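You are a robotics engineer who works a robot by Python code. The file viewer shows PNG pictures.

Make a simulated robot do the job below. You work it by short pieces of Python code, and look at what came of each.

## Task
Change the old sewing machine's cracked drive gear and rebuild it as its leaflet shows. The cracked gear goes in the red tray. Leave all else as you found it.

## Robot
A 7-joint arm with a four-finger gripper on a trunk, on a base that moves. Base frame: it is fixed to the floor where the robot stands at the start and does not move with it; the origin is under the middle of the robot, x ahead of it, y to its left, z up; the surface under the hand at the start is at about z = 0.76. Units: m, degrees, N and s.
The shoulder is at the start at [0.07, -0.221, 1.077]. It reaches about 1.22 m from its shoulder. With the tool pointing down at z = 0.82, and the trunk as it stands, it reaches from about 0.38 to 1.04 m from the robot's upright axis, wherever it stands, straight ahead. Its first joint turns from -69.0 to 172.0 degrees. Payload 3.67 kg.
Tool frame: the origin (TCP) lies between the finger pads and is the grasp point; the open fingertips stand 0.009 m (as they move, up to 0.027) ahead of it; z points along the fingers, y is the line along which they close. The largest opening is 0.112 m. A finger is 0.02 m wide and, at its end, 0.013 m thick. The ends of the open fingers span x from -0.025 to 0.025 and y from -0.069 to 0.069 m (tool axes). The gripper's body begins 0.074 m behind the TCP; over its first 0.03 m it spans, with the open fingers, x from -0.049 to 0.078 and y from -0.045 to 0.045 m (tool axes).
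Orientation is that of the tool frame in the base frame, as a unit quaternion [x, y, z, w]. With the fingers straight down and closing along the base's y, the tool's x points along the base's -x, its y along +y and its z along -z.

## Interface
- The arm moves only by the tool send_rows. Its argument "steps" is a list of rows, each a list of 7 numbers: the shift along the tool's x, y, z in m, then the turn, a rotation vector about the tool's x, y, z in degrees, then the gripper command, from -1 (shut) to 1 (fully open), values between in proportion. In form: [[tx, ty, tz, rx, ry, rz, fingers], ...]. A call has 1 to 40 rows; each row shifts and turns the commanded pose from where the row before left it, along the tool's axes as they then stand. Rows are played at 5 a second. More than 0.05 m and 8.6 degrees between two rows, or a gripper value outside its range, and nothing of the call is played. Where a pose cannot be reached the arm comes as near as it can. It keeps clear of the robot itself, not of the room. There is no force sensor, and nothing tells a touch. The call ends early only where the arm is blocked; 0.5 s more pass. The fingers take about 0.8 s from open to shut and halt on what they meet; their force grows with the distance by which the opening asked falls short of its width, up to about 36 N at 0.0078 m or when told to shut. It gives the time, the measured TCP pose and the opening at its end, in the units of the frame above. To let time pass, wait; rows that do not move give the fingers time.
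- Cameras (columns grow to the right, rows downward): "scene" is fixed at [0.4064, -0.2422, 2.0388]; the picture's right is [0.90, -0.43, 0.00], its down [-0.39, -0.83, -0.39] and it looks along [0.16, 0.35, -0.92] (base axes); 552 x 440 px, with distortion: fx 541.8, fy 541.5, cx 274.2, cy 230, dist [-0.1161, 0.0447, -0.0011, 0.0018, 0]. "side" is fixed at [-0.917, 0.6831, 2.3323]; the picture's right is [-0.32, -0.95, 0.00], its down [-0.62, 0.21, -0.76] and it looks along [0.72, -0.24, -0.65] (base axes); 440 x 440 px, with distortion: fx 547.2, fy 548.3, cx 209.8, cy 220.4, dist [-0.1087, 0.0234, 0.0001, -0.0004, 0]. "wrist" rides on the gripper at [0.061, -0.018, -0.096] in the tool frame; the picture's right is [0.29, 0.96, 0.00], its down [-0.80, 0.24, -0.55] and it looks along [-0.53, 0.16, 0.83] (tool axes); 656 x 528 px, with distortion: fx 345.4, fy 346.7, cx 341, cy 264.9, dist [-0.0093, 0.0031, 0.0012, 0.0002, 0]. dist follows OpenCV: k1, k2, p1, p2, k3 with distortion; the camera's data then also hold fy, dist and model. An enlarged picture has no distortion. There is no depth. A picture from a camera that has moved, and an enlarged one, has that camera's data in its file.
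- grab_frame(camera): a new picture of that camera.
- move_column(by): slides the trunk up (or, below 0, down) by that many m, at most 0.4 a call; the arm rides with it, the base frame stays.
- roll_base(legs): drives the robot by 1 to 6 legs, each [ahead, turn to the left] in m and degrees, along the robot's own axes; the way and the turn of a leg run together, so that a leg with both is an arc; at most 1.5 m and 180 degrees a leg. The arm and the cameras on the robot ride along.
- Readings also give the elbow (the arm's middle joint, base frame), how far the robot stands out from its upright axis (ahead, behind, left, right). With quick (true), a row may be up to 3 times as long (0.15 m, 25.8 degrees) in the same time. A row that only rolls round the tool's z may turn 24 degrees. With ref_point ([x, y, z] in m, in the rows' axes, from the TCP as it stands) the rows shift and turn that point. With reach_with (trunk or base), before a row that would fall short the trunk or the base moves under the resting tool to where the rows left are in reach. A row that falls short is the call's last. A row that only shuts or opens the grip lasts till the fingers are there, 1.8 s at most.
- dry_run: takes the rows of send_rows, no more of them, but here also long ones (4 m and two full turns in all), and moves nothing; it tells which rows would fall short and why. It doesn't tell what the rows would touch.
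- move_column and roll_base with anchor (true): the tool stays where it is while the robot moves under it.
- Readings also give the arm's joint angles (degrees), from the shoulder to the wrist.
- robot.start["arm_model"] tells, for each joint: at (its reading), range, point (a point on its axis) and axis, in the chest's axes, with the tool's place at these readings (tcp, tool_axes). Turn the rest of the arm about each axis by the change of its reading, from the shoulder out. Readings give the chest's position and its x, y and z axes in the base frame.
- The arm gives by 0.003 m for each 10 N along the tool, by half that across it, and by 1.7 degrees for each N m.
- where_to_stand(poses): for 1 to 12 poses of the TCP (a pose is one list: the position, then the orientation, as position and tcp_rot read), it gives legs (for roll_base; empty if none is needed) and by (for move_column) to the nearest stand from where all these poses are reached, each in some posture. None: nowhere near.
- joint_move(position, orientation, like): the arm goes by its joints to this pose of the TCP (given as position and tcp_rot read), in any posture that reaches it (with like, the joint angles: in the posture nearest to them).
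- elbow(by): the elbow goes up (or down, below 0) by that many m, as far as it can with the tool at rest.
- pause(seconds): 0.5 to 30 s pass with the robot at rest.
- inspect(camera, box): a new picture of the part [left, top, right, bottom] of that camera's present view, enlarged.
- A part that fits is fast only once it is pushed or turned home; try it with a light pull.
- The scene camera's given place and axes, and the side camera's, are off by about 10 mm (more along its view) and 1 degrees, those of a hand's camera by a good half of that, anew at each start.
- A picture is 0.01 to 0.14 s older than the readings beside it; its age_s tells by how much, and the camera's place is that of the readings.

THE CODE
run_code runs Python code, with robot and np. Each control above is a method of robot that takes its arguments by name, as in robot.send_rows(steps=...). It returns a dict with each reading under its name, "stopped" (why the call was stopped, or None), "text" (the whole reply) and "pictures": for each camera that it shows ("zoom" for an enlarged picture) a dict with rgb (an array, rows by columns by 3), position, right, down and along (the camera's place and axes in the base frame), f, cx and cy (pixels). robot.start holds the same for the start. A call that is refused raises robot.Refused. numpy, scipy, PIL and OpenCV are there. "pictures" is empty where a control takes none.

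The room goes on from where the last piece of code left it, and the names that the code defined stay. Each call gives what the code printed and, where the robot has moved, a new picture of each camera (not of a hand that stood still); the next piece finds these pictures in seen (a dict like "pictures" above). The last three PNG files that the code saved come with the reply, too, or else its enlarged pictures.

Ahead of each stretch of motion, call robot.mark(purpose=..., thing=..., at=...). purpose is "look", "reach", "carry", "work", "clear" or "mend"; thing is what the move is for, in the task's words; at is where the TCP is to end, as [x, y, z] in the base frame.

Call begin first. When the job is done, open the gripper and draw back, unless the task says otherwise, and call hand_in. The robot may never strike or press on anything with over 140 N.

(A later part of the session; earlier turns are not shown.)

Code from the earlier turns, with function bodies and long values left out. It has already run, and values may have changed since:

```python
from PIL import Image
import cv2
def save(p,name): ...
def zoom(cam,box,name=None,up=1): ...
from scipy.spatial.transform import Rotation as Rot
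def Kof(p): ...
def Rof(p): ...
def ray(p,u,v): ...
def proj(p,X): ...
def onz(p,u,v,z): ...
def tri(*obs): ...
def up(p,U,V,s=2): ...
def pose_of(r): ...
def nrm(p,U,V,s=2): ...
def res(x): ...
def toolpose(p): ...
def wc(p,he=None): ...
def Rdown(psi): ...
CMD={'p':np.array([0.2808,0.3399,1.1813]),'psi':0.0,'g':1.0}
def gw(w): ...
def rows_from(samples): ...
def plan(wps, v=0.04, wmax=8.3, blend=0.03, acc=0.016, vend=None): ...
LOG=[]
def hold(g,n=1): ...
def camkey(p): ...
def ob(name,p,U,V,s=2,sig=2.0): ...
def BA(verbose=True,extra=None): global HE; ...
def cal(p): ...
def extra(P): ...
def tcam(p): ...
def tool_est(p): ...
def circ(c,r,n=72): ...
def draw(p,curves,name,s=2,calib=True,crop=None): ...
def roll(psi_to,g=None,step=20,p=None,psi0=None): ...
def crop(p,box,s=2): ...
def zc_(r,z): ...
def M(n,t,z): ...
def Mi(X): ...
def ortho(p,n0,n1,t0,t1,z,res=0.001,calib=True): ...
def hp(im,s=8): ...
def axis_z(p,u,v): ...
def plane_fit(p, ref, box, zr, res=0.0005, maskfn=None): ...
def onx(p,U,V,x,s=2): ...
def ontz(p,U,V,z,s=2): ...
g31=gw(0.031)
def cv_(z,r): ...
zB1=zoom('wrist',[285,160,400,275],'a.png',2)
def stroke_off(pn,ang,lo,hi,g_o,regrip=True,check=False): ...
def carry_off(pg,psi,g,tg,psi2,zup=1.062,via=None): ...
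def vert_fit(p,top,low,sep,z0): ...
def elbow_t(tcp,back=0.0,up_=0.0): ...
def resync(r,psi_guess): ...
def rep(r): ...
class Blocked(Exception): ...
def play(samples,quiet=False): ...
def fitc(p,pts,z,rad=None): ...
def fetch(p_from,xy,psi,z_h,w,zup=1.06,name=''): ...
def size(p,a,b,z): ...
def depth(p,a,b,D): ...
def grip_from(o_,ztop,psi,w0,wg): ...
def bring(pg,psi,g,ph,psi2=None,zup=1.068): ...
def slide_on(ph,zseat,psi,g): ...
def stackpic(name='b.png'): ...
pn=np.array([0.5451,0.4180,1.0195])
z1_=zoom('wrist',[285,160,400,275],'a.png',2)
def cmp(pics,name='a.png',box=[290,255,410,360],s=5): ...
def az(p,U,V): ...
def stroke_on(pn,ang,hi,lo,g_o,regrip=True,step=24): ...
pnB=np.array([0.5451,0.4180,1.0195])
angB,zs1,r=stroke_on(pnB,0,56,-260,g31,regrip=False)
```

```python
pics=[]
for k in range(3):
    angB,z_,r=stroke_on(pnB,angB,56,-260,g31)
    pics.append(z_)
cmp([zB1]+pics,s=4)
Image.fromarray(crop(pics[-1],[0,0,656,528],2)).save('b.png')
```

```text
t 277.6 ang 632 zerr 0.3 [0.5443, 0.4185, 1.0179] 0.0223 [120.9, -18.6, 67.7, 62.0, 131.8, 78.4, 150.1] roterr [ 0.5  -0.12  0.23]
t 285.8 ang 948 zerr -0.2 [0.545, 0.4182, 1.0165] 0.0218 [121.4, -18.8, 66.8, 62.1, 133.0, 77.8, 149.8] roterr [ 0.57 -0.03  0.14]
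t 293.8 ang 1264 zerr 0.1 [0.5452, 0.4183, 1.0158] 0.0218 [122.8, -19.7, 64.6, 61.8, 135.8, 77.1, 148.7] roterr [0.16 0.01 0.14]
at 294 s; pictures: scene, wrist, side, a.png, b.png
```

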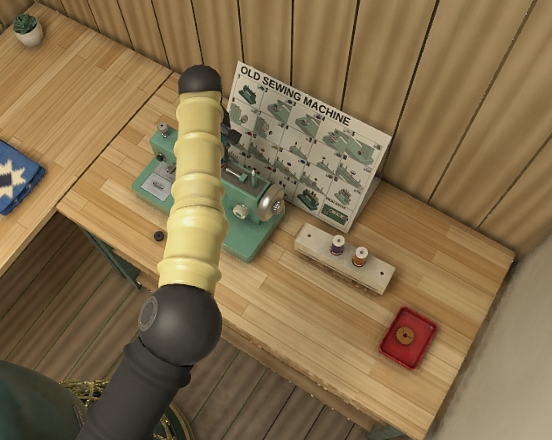

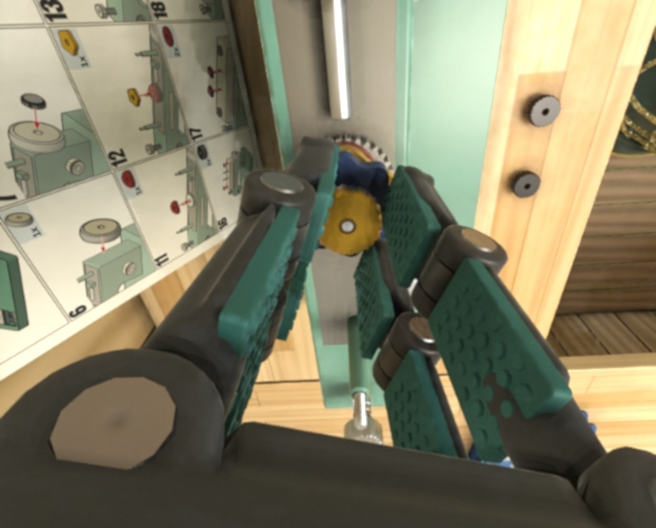

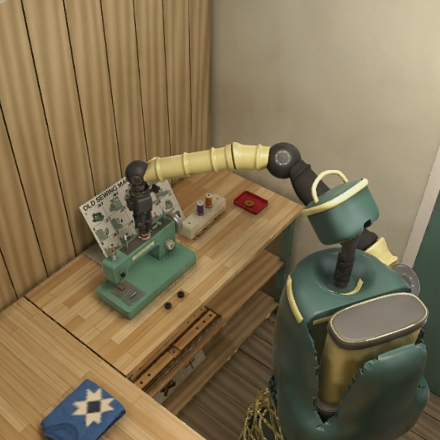

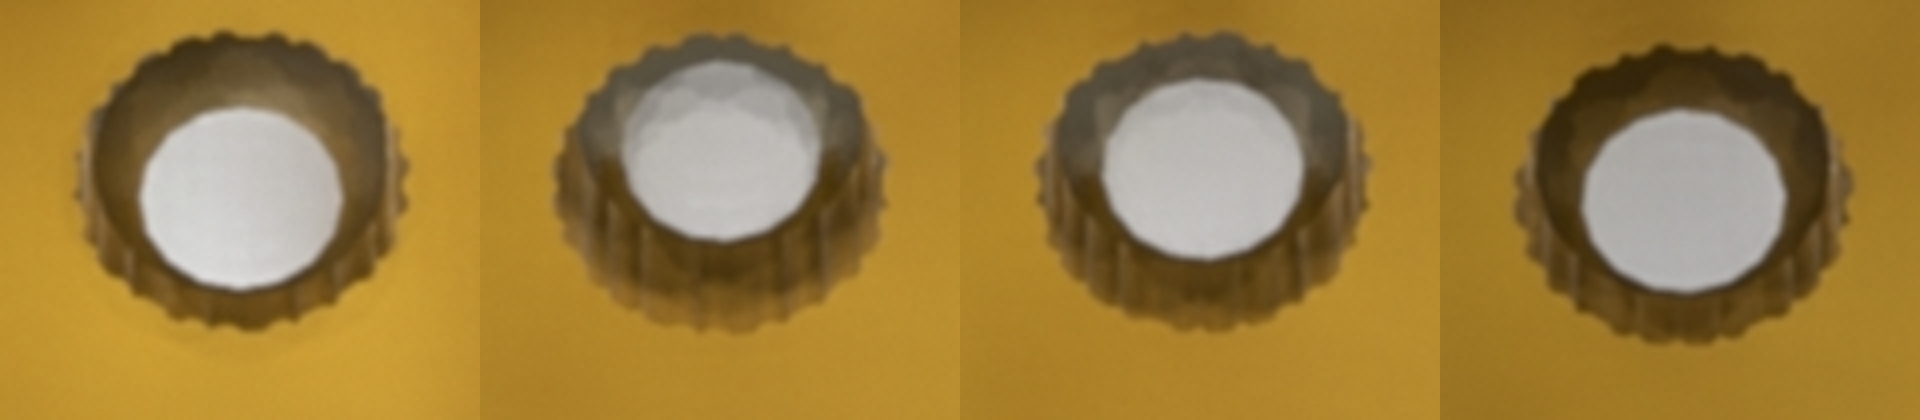

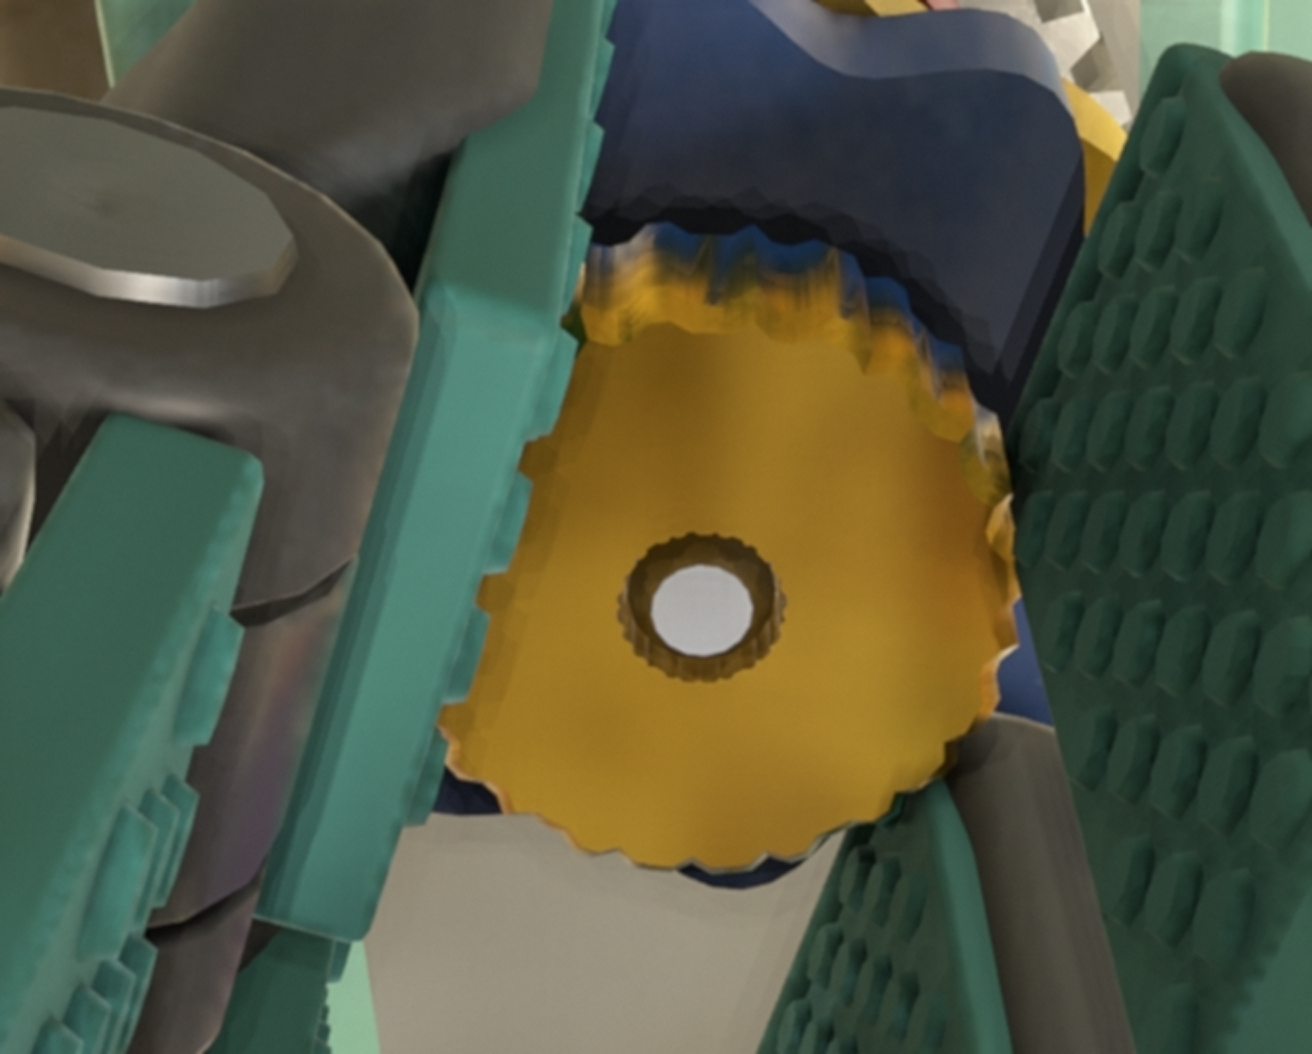

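```python
def rerr(r): return np.round(Rot.from_matrix(pose_of(r)[1]@Rdown(CMD['psi']).T).as_rotvec(degrees=True),2)
def regrip(pn,ang,hi,g_o):
    z0=pn-[0,0,ang/360*0.001]
    r=play([np.r_[CMD['p'],CMD['psi'],g_o]]+roll(hi,g_o,24,z0)+[np.r_[z0,hi,-1]],quiet=True)
    return zoom('wrist',[285,160,400,275]),r
def turn_on(pn,ang,fast,slow,sstep=6):
    hi=CMD['psi']; ang+=fast+slow
    pu=pn-[0,0,min(ang,1440)/360*0.001]; sm=[]
    if fast>0:
        sm+=[np.r_[pu,hi-5,-1]]
        D=fast-5
        for n in range(1,100):
            i=np.arange(n); sp=np.minimum(24,np.minimum(5+9*(i+1),sstep+8*(n-i)))
            if sp.sum()>=D: break
        sm+=[np.r_[pu,hi-5-a,-1] for a in np.cumsum(sp)*D/sp.sum()]
    n=int(np.ceil(slow/sstep))
    sm+=[np.r_[pu,hi-fast-slow*(i+1)/n,-1] for i in range(n)]
    r=play(sm,quiet=True)
    z=zoom('wrist',[285,160,400,275])
    print('t',r['clock'],'ang',ang,'zerr',round((zc_(r,z)-pu[2])*1000,1),r['position'],r['gripper_width'],r['joint angles'],'roterr',rerr(r))
    return ang,z,r
za,r=regrip(pnB,angB,-20,g31); print(rerr(r),r['gripper_width'])
angB,zb_,r=turn_on(pnB,angB,150,36)
cmp([zB1,za,zb_],s=5)
cmp([za,zb_],'b.png',box=[200,100,540,460],s=3)
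```

```text
[ 0.28 -0.4   0.19] 0.0218
t 300.8 ang 1450 zerr 0.2 [0.5451, 0.4182, 1.0156] 0.0218 [119.2, -18.0, 70.2, 62.3, 128.5, 79.6, 97.6] roterr [ 0.56 -0.13  0.35]
at 301 s; pictures: scene, wrist, side, a.png
```

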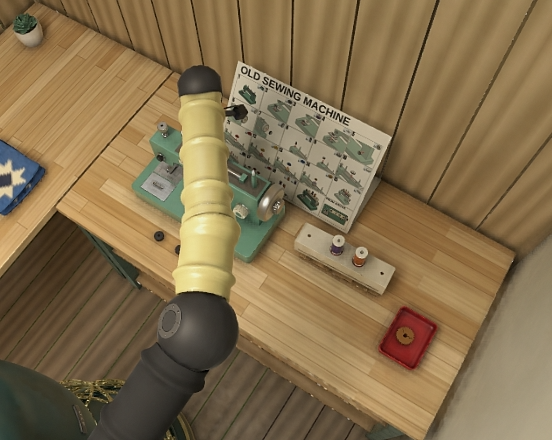

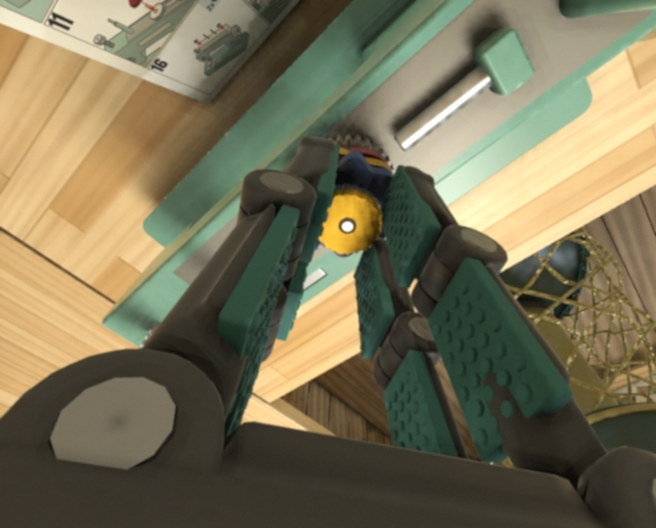

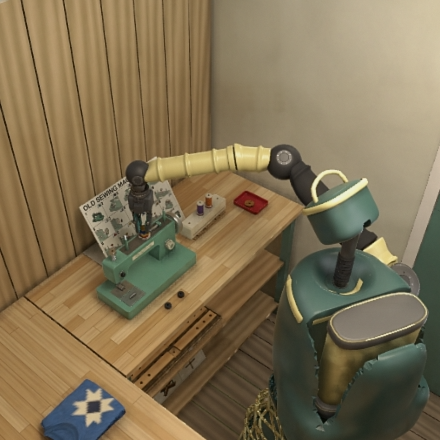

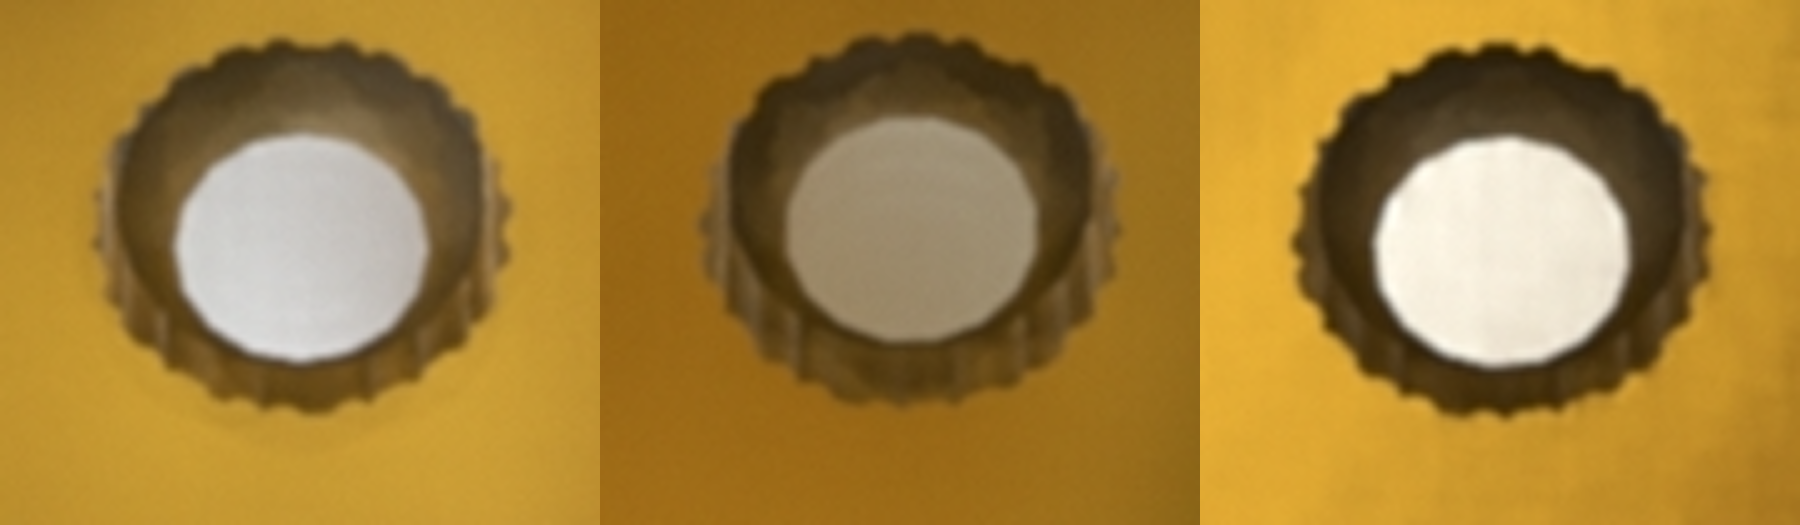

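```python
cmp([za,zb_],'b.png',box=[200,100,540,460],s=2.5)
def polar(p,c,zt,r0,r1,n=720):
    # unwrap the nut's top face round its centre (tool frame)
    cam=tcam(p); th=np.arange(n)*2*np.pi/n; rr=np.linspace(r0,r1,60)
    P=np.stack([c[0]+np.outer(rr,np.cos(th)),c[1]+np.outer(rr,np.sin(th)),np.full((60,n),zt)],-1).reshape(-1,3)
    Q=P-np.array(cam['position']); x=Q@np.array(cam['right']); y=Q@np.array(cam['down']); z=Q@np.array(cam['along'])
    u=(cam['f']*x/z+cam['cx']).reshape(60,n).astype(np.float32); v=(cam.get('fy',cam['f'])*y/z+cam['cy']).reshape(60,n).astype(np.float32)
    return cv2.remap(np.asarray(p['rgb']).astype(np.uint8),u,v,cv2.INTER_CUBIC)
def hole_c(p,X,Y,off,zt=0.02):  # from a 5x cmp picture
    u=290+(X-off+.5)/5-.5; v=255+(Y+.5)/5-.5
    return ontz(p,(u+.5)*2-.5,(v+.5)*2-.5,zt)
ca=hole_c(za,912,219,600); cb=hole_c(zb_,1503,230,1200)
print(ca,cb)
im=np.vstack([polar(za,ca,0.02,0.0105,0.0135),polar(zb_,cb,0.02,0.0105,0.0135),polar(za,ca,0.02,0.0025,0.004),polar(zb_,cb,0.02,0.0025,0.004)])
Image.fromarray(im).resize((1800,720),Image.LANCZOS).save('a.png')
```

```text
[ 0.0005 -0.0001  0.02  ] [ 0.0002 -0.0002  0.02  ]
at 301 s; pictures: b.png, a.png
```

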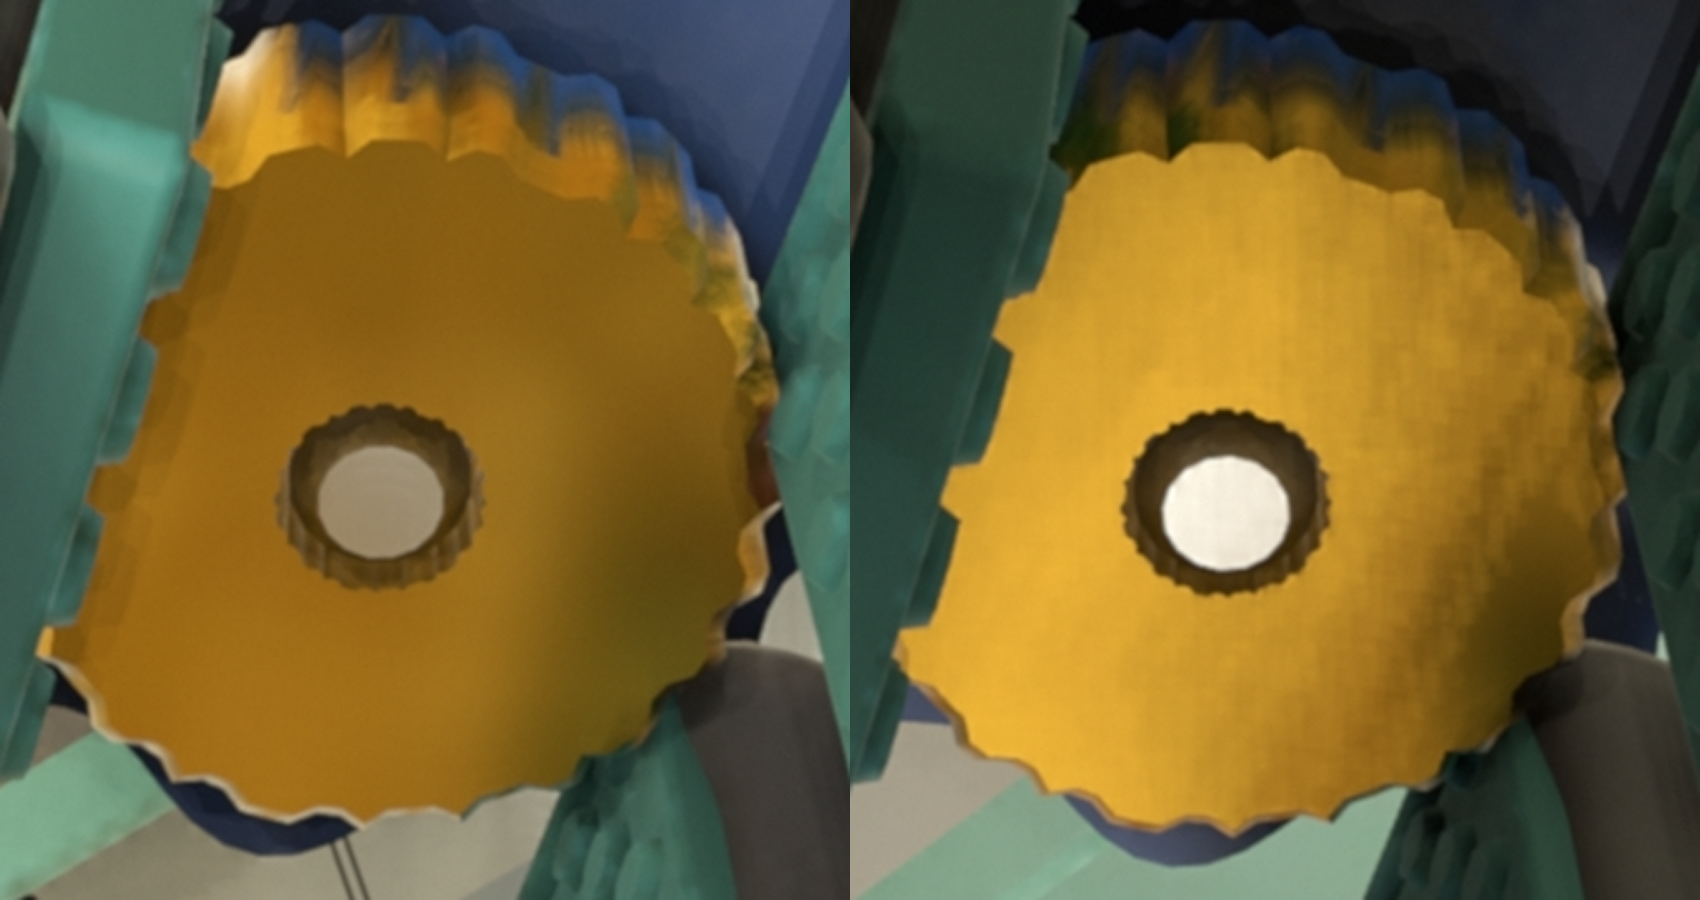

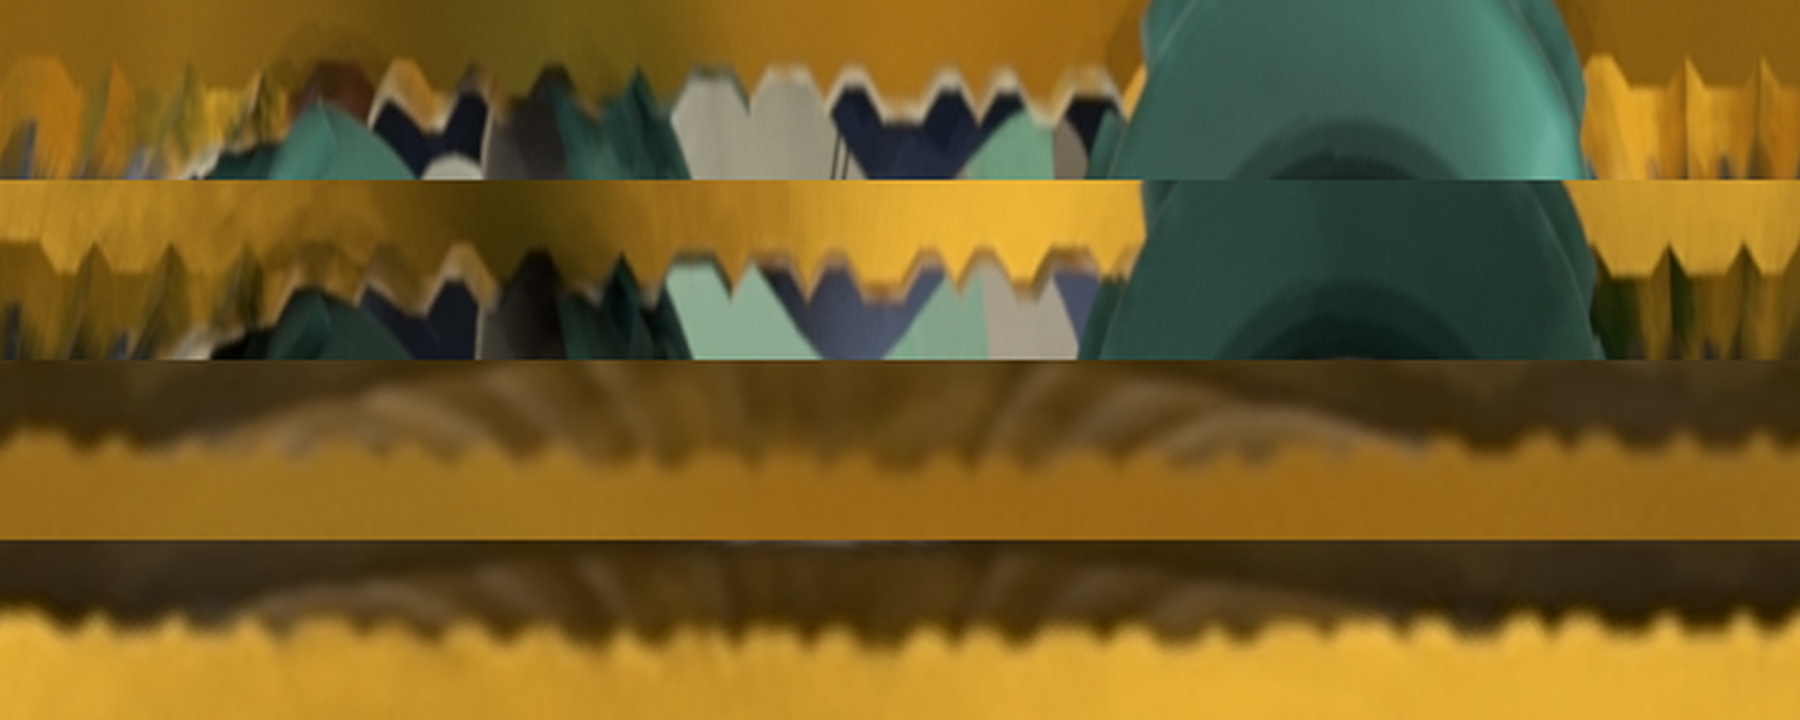

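```python
angB,zc2_,r=turn_on(pnB,angB,0,20,sstep=5)
cc=hole_c(zc2_,1503,230,1200)
cmp([zB1,zb_,zc2_],'b.png',s=5)
im=np.vstack([polar(za,ca,0.02,0.0105,0.0135),polar(zb_,cb,0.02,0.0105,0.0135),polar(zc2_,cc,0.02,0.0105,0.0135)])
Image.fromarray(im).resize((1800,540),Image.LANCZOS).save('a.png')
```

```text
t 301.9 ang 1470 zerr 0.2 [0.5451, 0.4182, 1.0156] 0.0216 [120.8, -18.6, 67.7, 62.2, 131.7, 78.3, 116.0] roterr [ 0.47 -0.07  0.46]
at 302 s; pictures: scene, wrist, side, b.png, a.png
```

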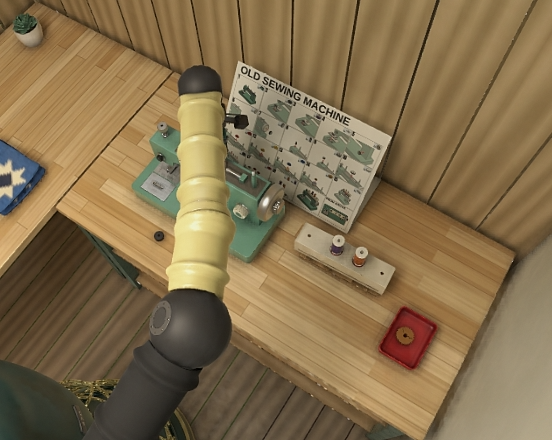

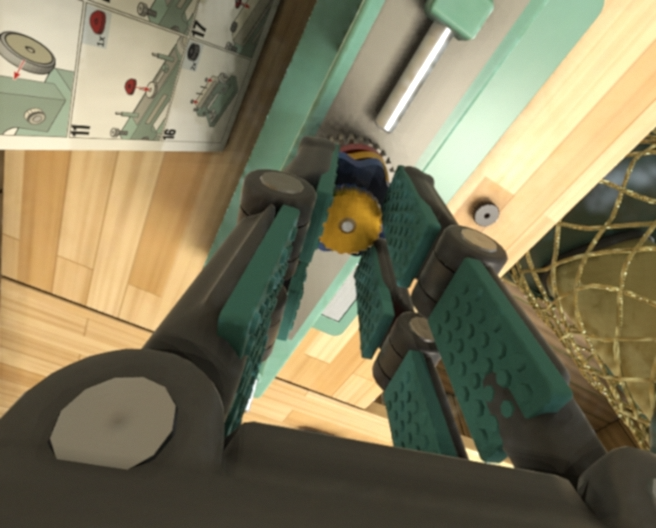

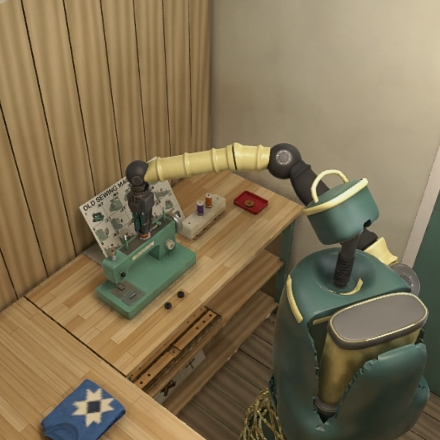

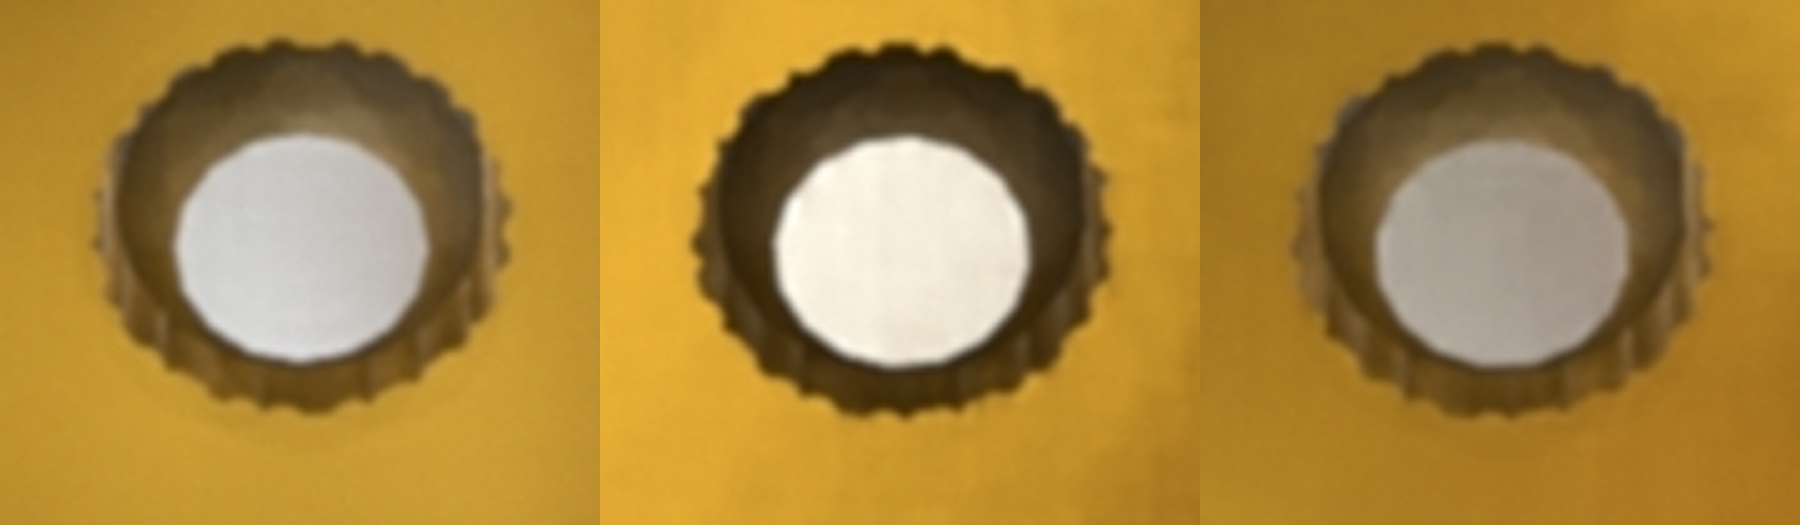

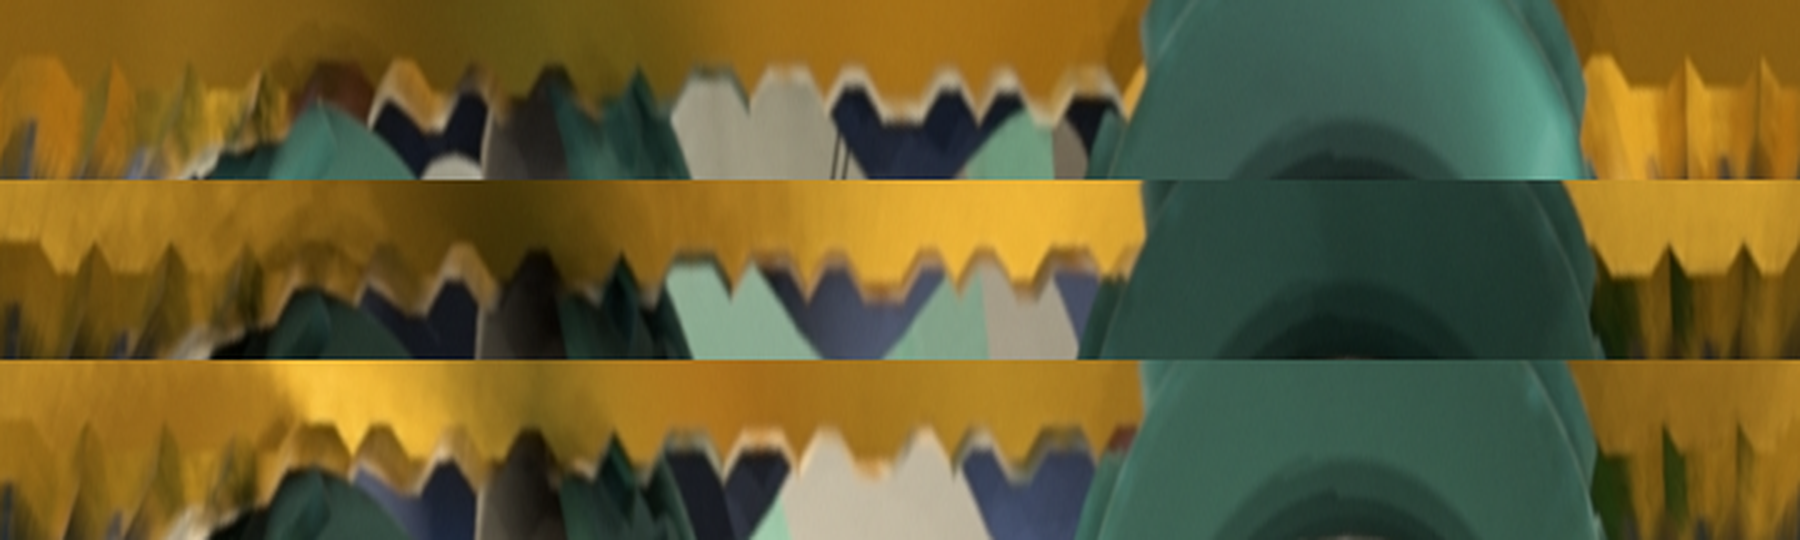

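```python
c0=hole_c(zB1,303,226,0)
def yaw_of(p):
    R=toolpose(p)[1]; e=Rot.from_matrix(R@Rdown(0).T).as_rotvec(degrees=True); return e[2]
print(yaw_of(zB1),yaw_of(za),yaw_of(zb_),yaw_of(zc2_))
def wpolar(p,c,zt,r0,r1):
    im=polar(p,c,zt,r0,r1); return np.roll(im,-int(round(yaw_of(p)*2)),axis=1)
im=np.vstack([wpolar(zB1,c0,0.02,0.0105,0.0135),wpolar(zc2_,cc,0.02,0.0105,0.0135),wpolar(zB1,c0,0.02,0.0027,0.0038),wpolar(zc2_,cc,0.02,0.0027,0.0038)])
Image.fromarray(im).resize((1800,720),Image.LANCZOS).save('a.png')
cmp([zB1,zc2_],'b.png',box=[200,100,540,460],s=2.5)
for L in LOG:
    if 120<L[0]<165: 
        R=Rot.from_quat(L[3]['tcp_rot']).as_matrix(); print(L[0],round(L[2],1),np.round(Rot.from_matrix(R@Rdown(L[2]).T).as_rotvec(degrees=True),2))
```

```text
104.77607432407497 -19.732450622982512 154.304246931288 134.5332599750063
125.5 -255.0 [ 0.02 -0.16 -0.37]
127.0 -255.0 [ 0.02 -0.16 -0.3 ]
130.6 58.0 [ 0.2   0.11 -0.36]
138.5 58.0 [ 0.2   0.11 -0.51]
146.4 58.0 [ 0.2   0.11 -0.1 ]
154.4 58.0 [ 0.1   0.06 -0.36]
162.0 -10.0 [ 0.12  0.1  -0.21]
at 302 s; pictures: a.png, b.png
```

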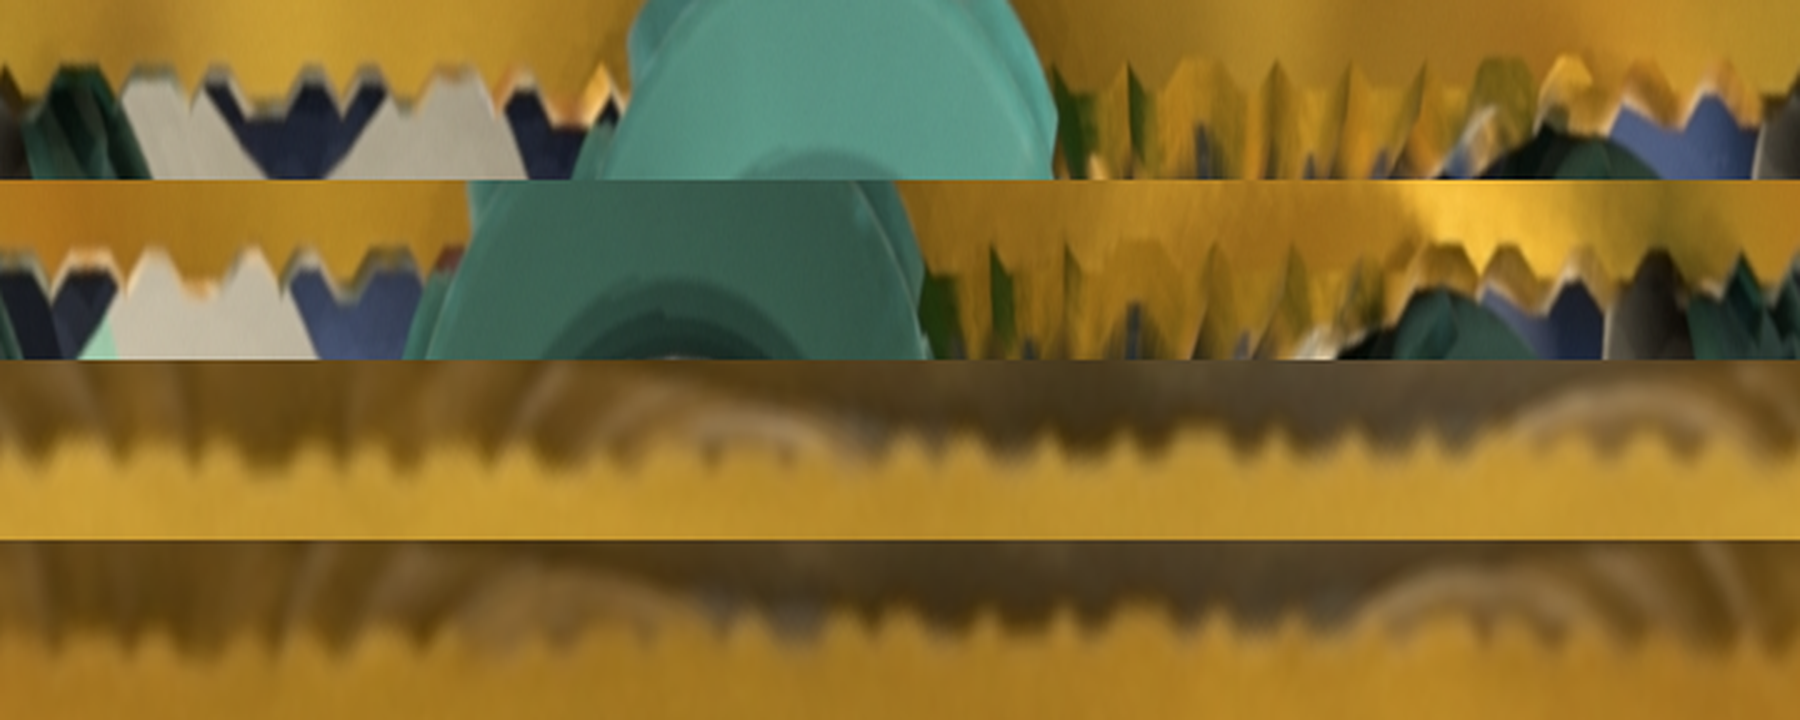

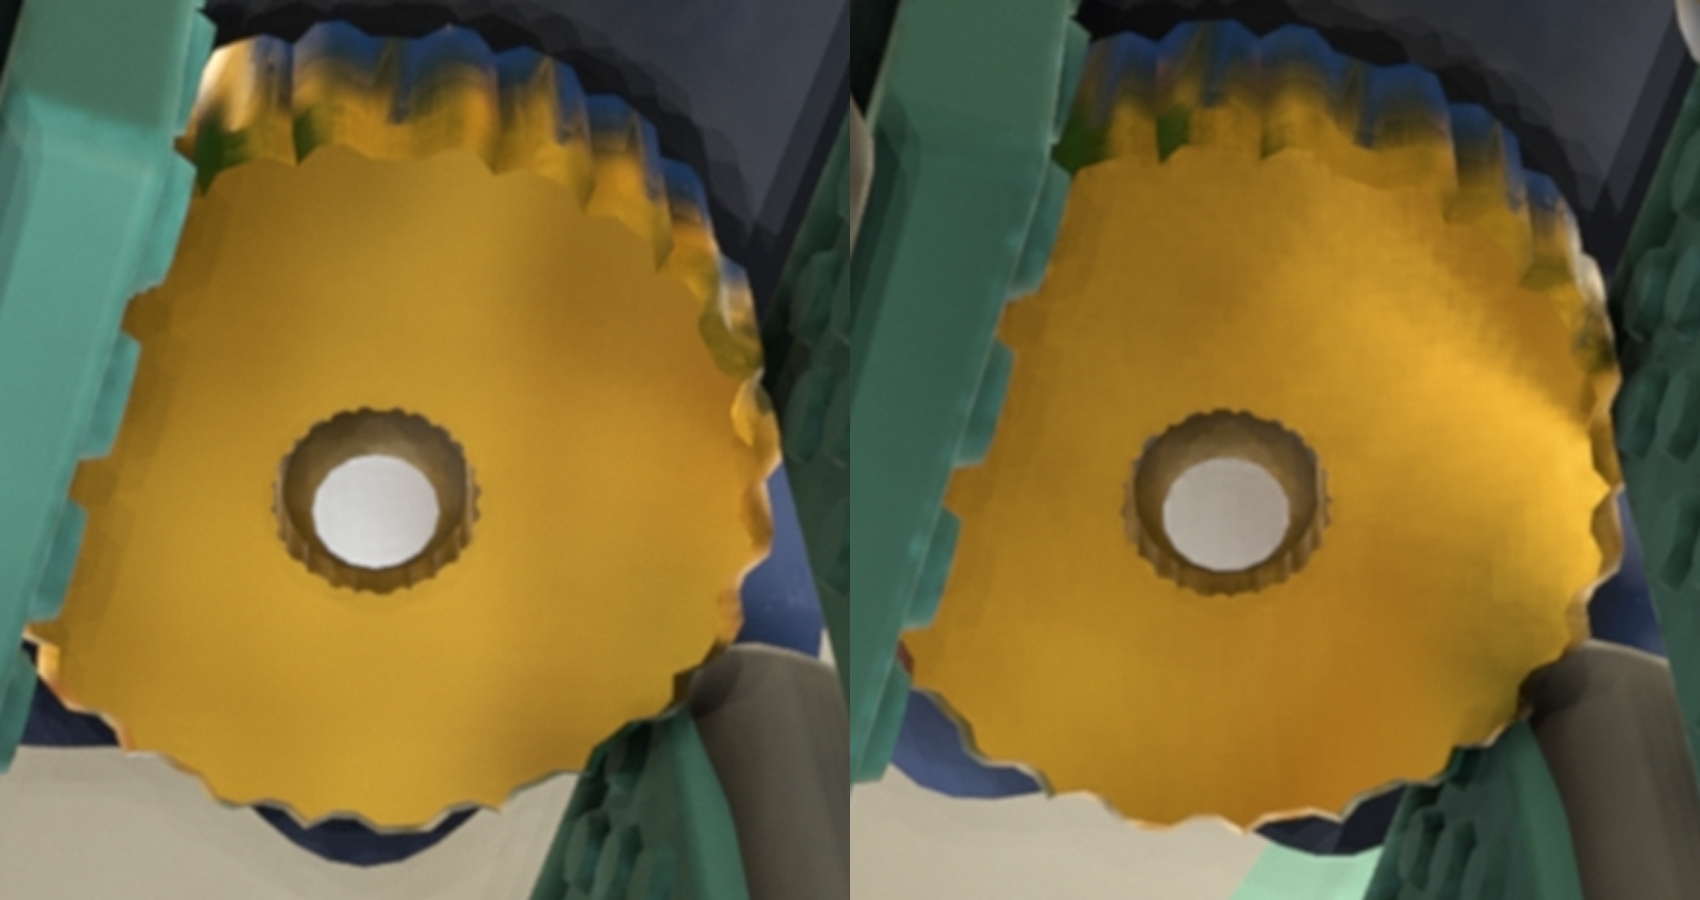

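```python
angB,zc3_,r=turn_on(pnB,angB,0,24,sstep=6)
im=np.vstack([wpolar(zB1,c0,0.02,0.0105,0.0135),wpolar(zc2_,cc,0.02,0.0105,0.0135),wpolar(zc3_,cc,0.02,0.0105,0.0135)])
Image.fromarray(im).resize((1800,540),Image.LANCZOS).save('a.png')
cmp([zB1,zc2_,zc3_],'b.png',s=5)
```

```text
t 303.2 ang 1494 zerr -0.2 [0.5451, 0.4182, 1.0155] 0.0216 [121.7, -19.0, 66.3, 62.1, 133.3, 77.6, 139.7] roterr [ 0.28 -0.2   0.36]
at 303 s; pictures: scene, wrist, side, a.png, b.png
```

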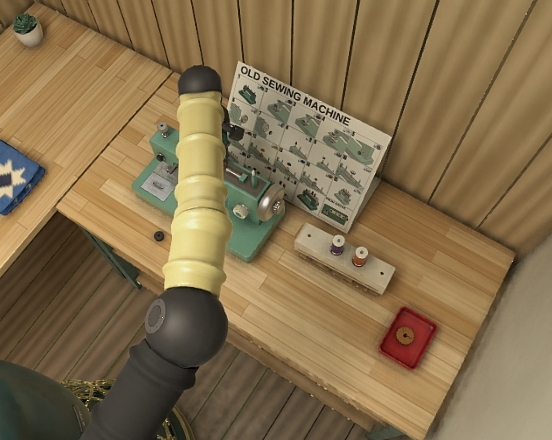

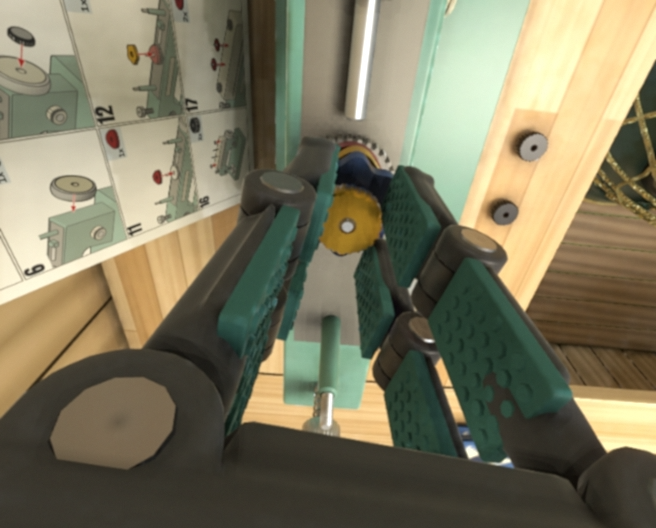

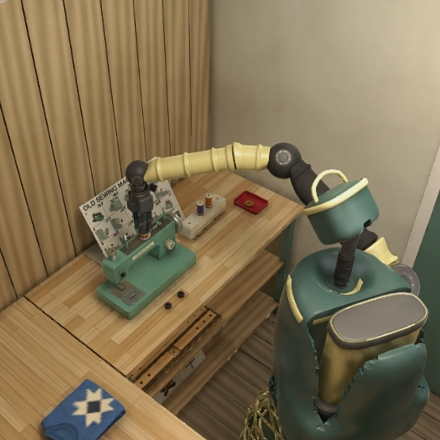

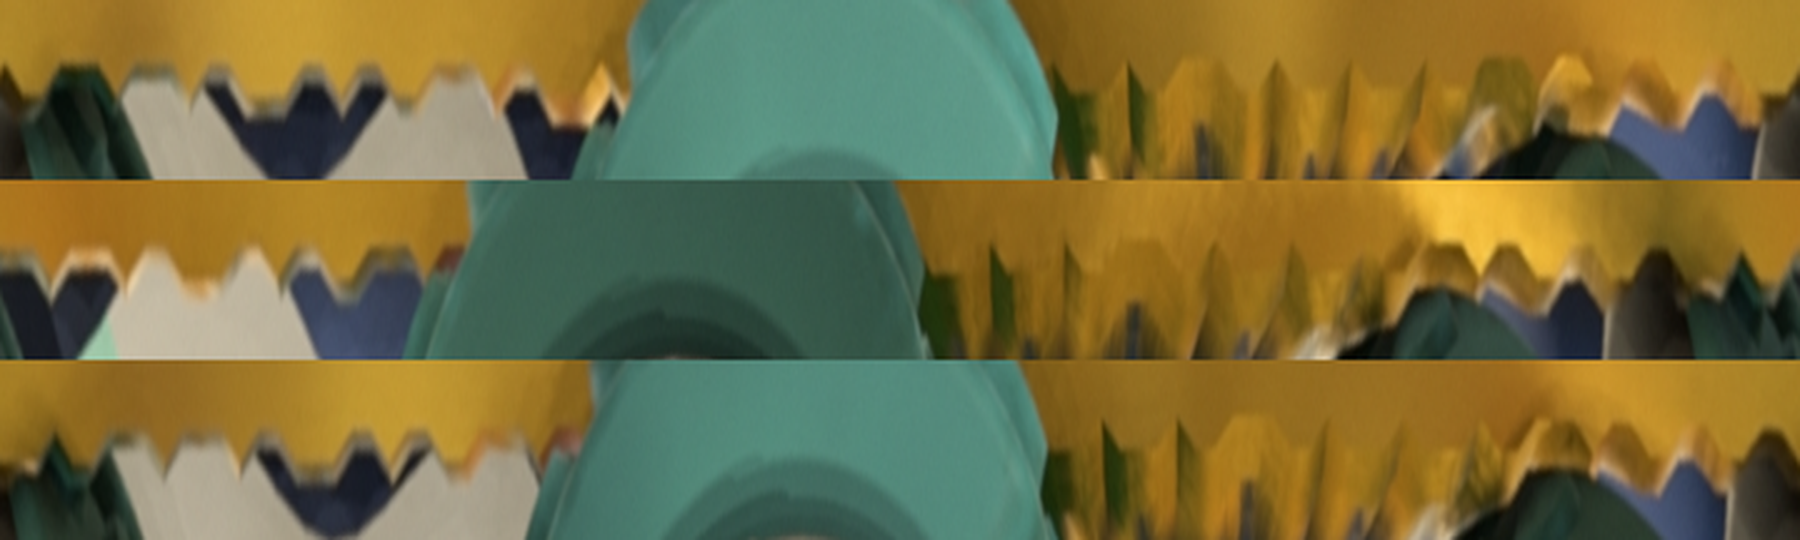

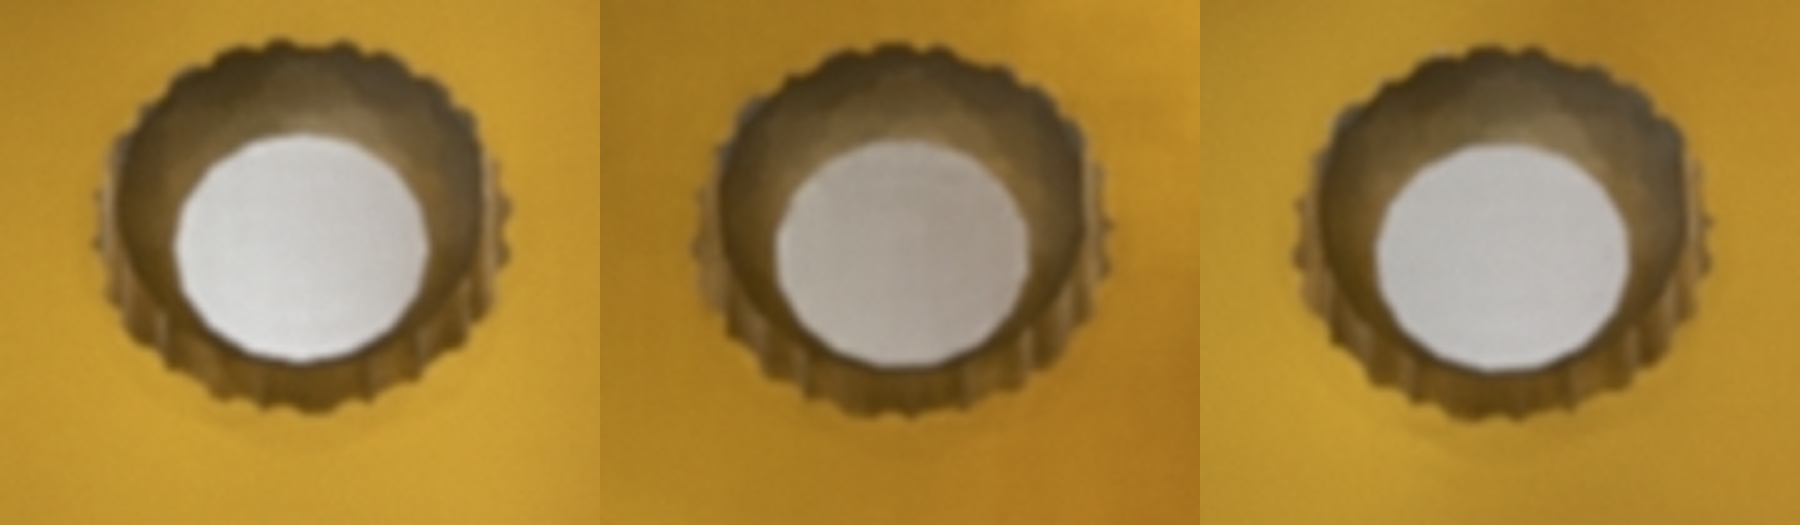

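```python
def topview(p,zw,half=0.03,n=440,c=None):
    # view from above in base axes, on the plane z=zw, centred on the nut's hole
    P_,R_=toolpose(p); cam=tcam(p); zt=P_[2]-zw
    g=np.linspace(-half,half,n); X,Y=np.meshgrid(g,-g)
    Rz=Rdown(yaw_of(p))
    T=np.stack([X,Y,0*X],-1).reshape(-1,3)@Rz+np.r_[c[:2],zt]
    Q=T-np.array(cam['position']); x=Q@np.array(cam['right']); y=Q@np.array(cam['down']); z=Q@np.array(cam['along'])
    u=(cam['f']*x/z+cam['cx']).reshape(n,n).astype(np.float32); v=(cam.get('fy',cam['f'])*y/z+cam['cy']).reshape(n,n).astype(np.float32)
    im=cv2.remap(np.asarray(p['rgb']).astype(np.uint8),u,v,cv2.INTER_CUBIC)
    im=(255*(im/255.)**0.6).astype(np.uint8)
    for a in range(0,180,45):
        d=np.array([np.cos(np.radians(a+10)),-np.sin(np.radians(a+10))])*n; cv2.line(im,tuple((n/2-d).astype(int)),tuple((n/2+d).astype(int)),(255,0,0),1)
    return im
ims=[topview(p,0.987,c=cc) for p in (zB1,pics[-1],za,zb_,zc2_,zc3_)]
Image.fromarray(np.vstack([np.hstack(ims[:3]),np.hstack(ims[3:])])).resize((1650,1100)).save('a.png')
zs=zoom('side',[128,212,160,244],'b.png',2)
```

```text
at 303 s; pictures: a.png, b.png
```

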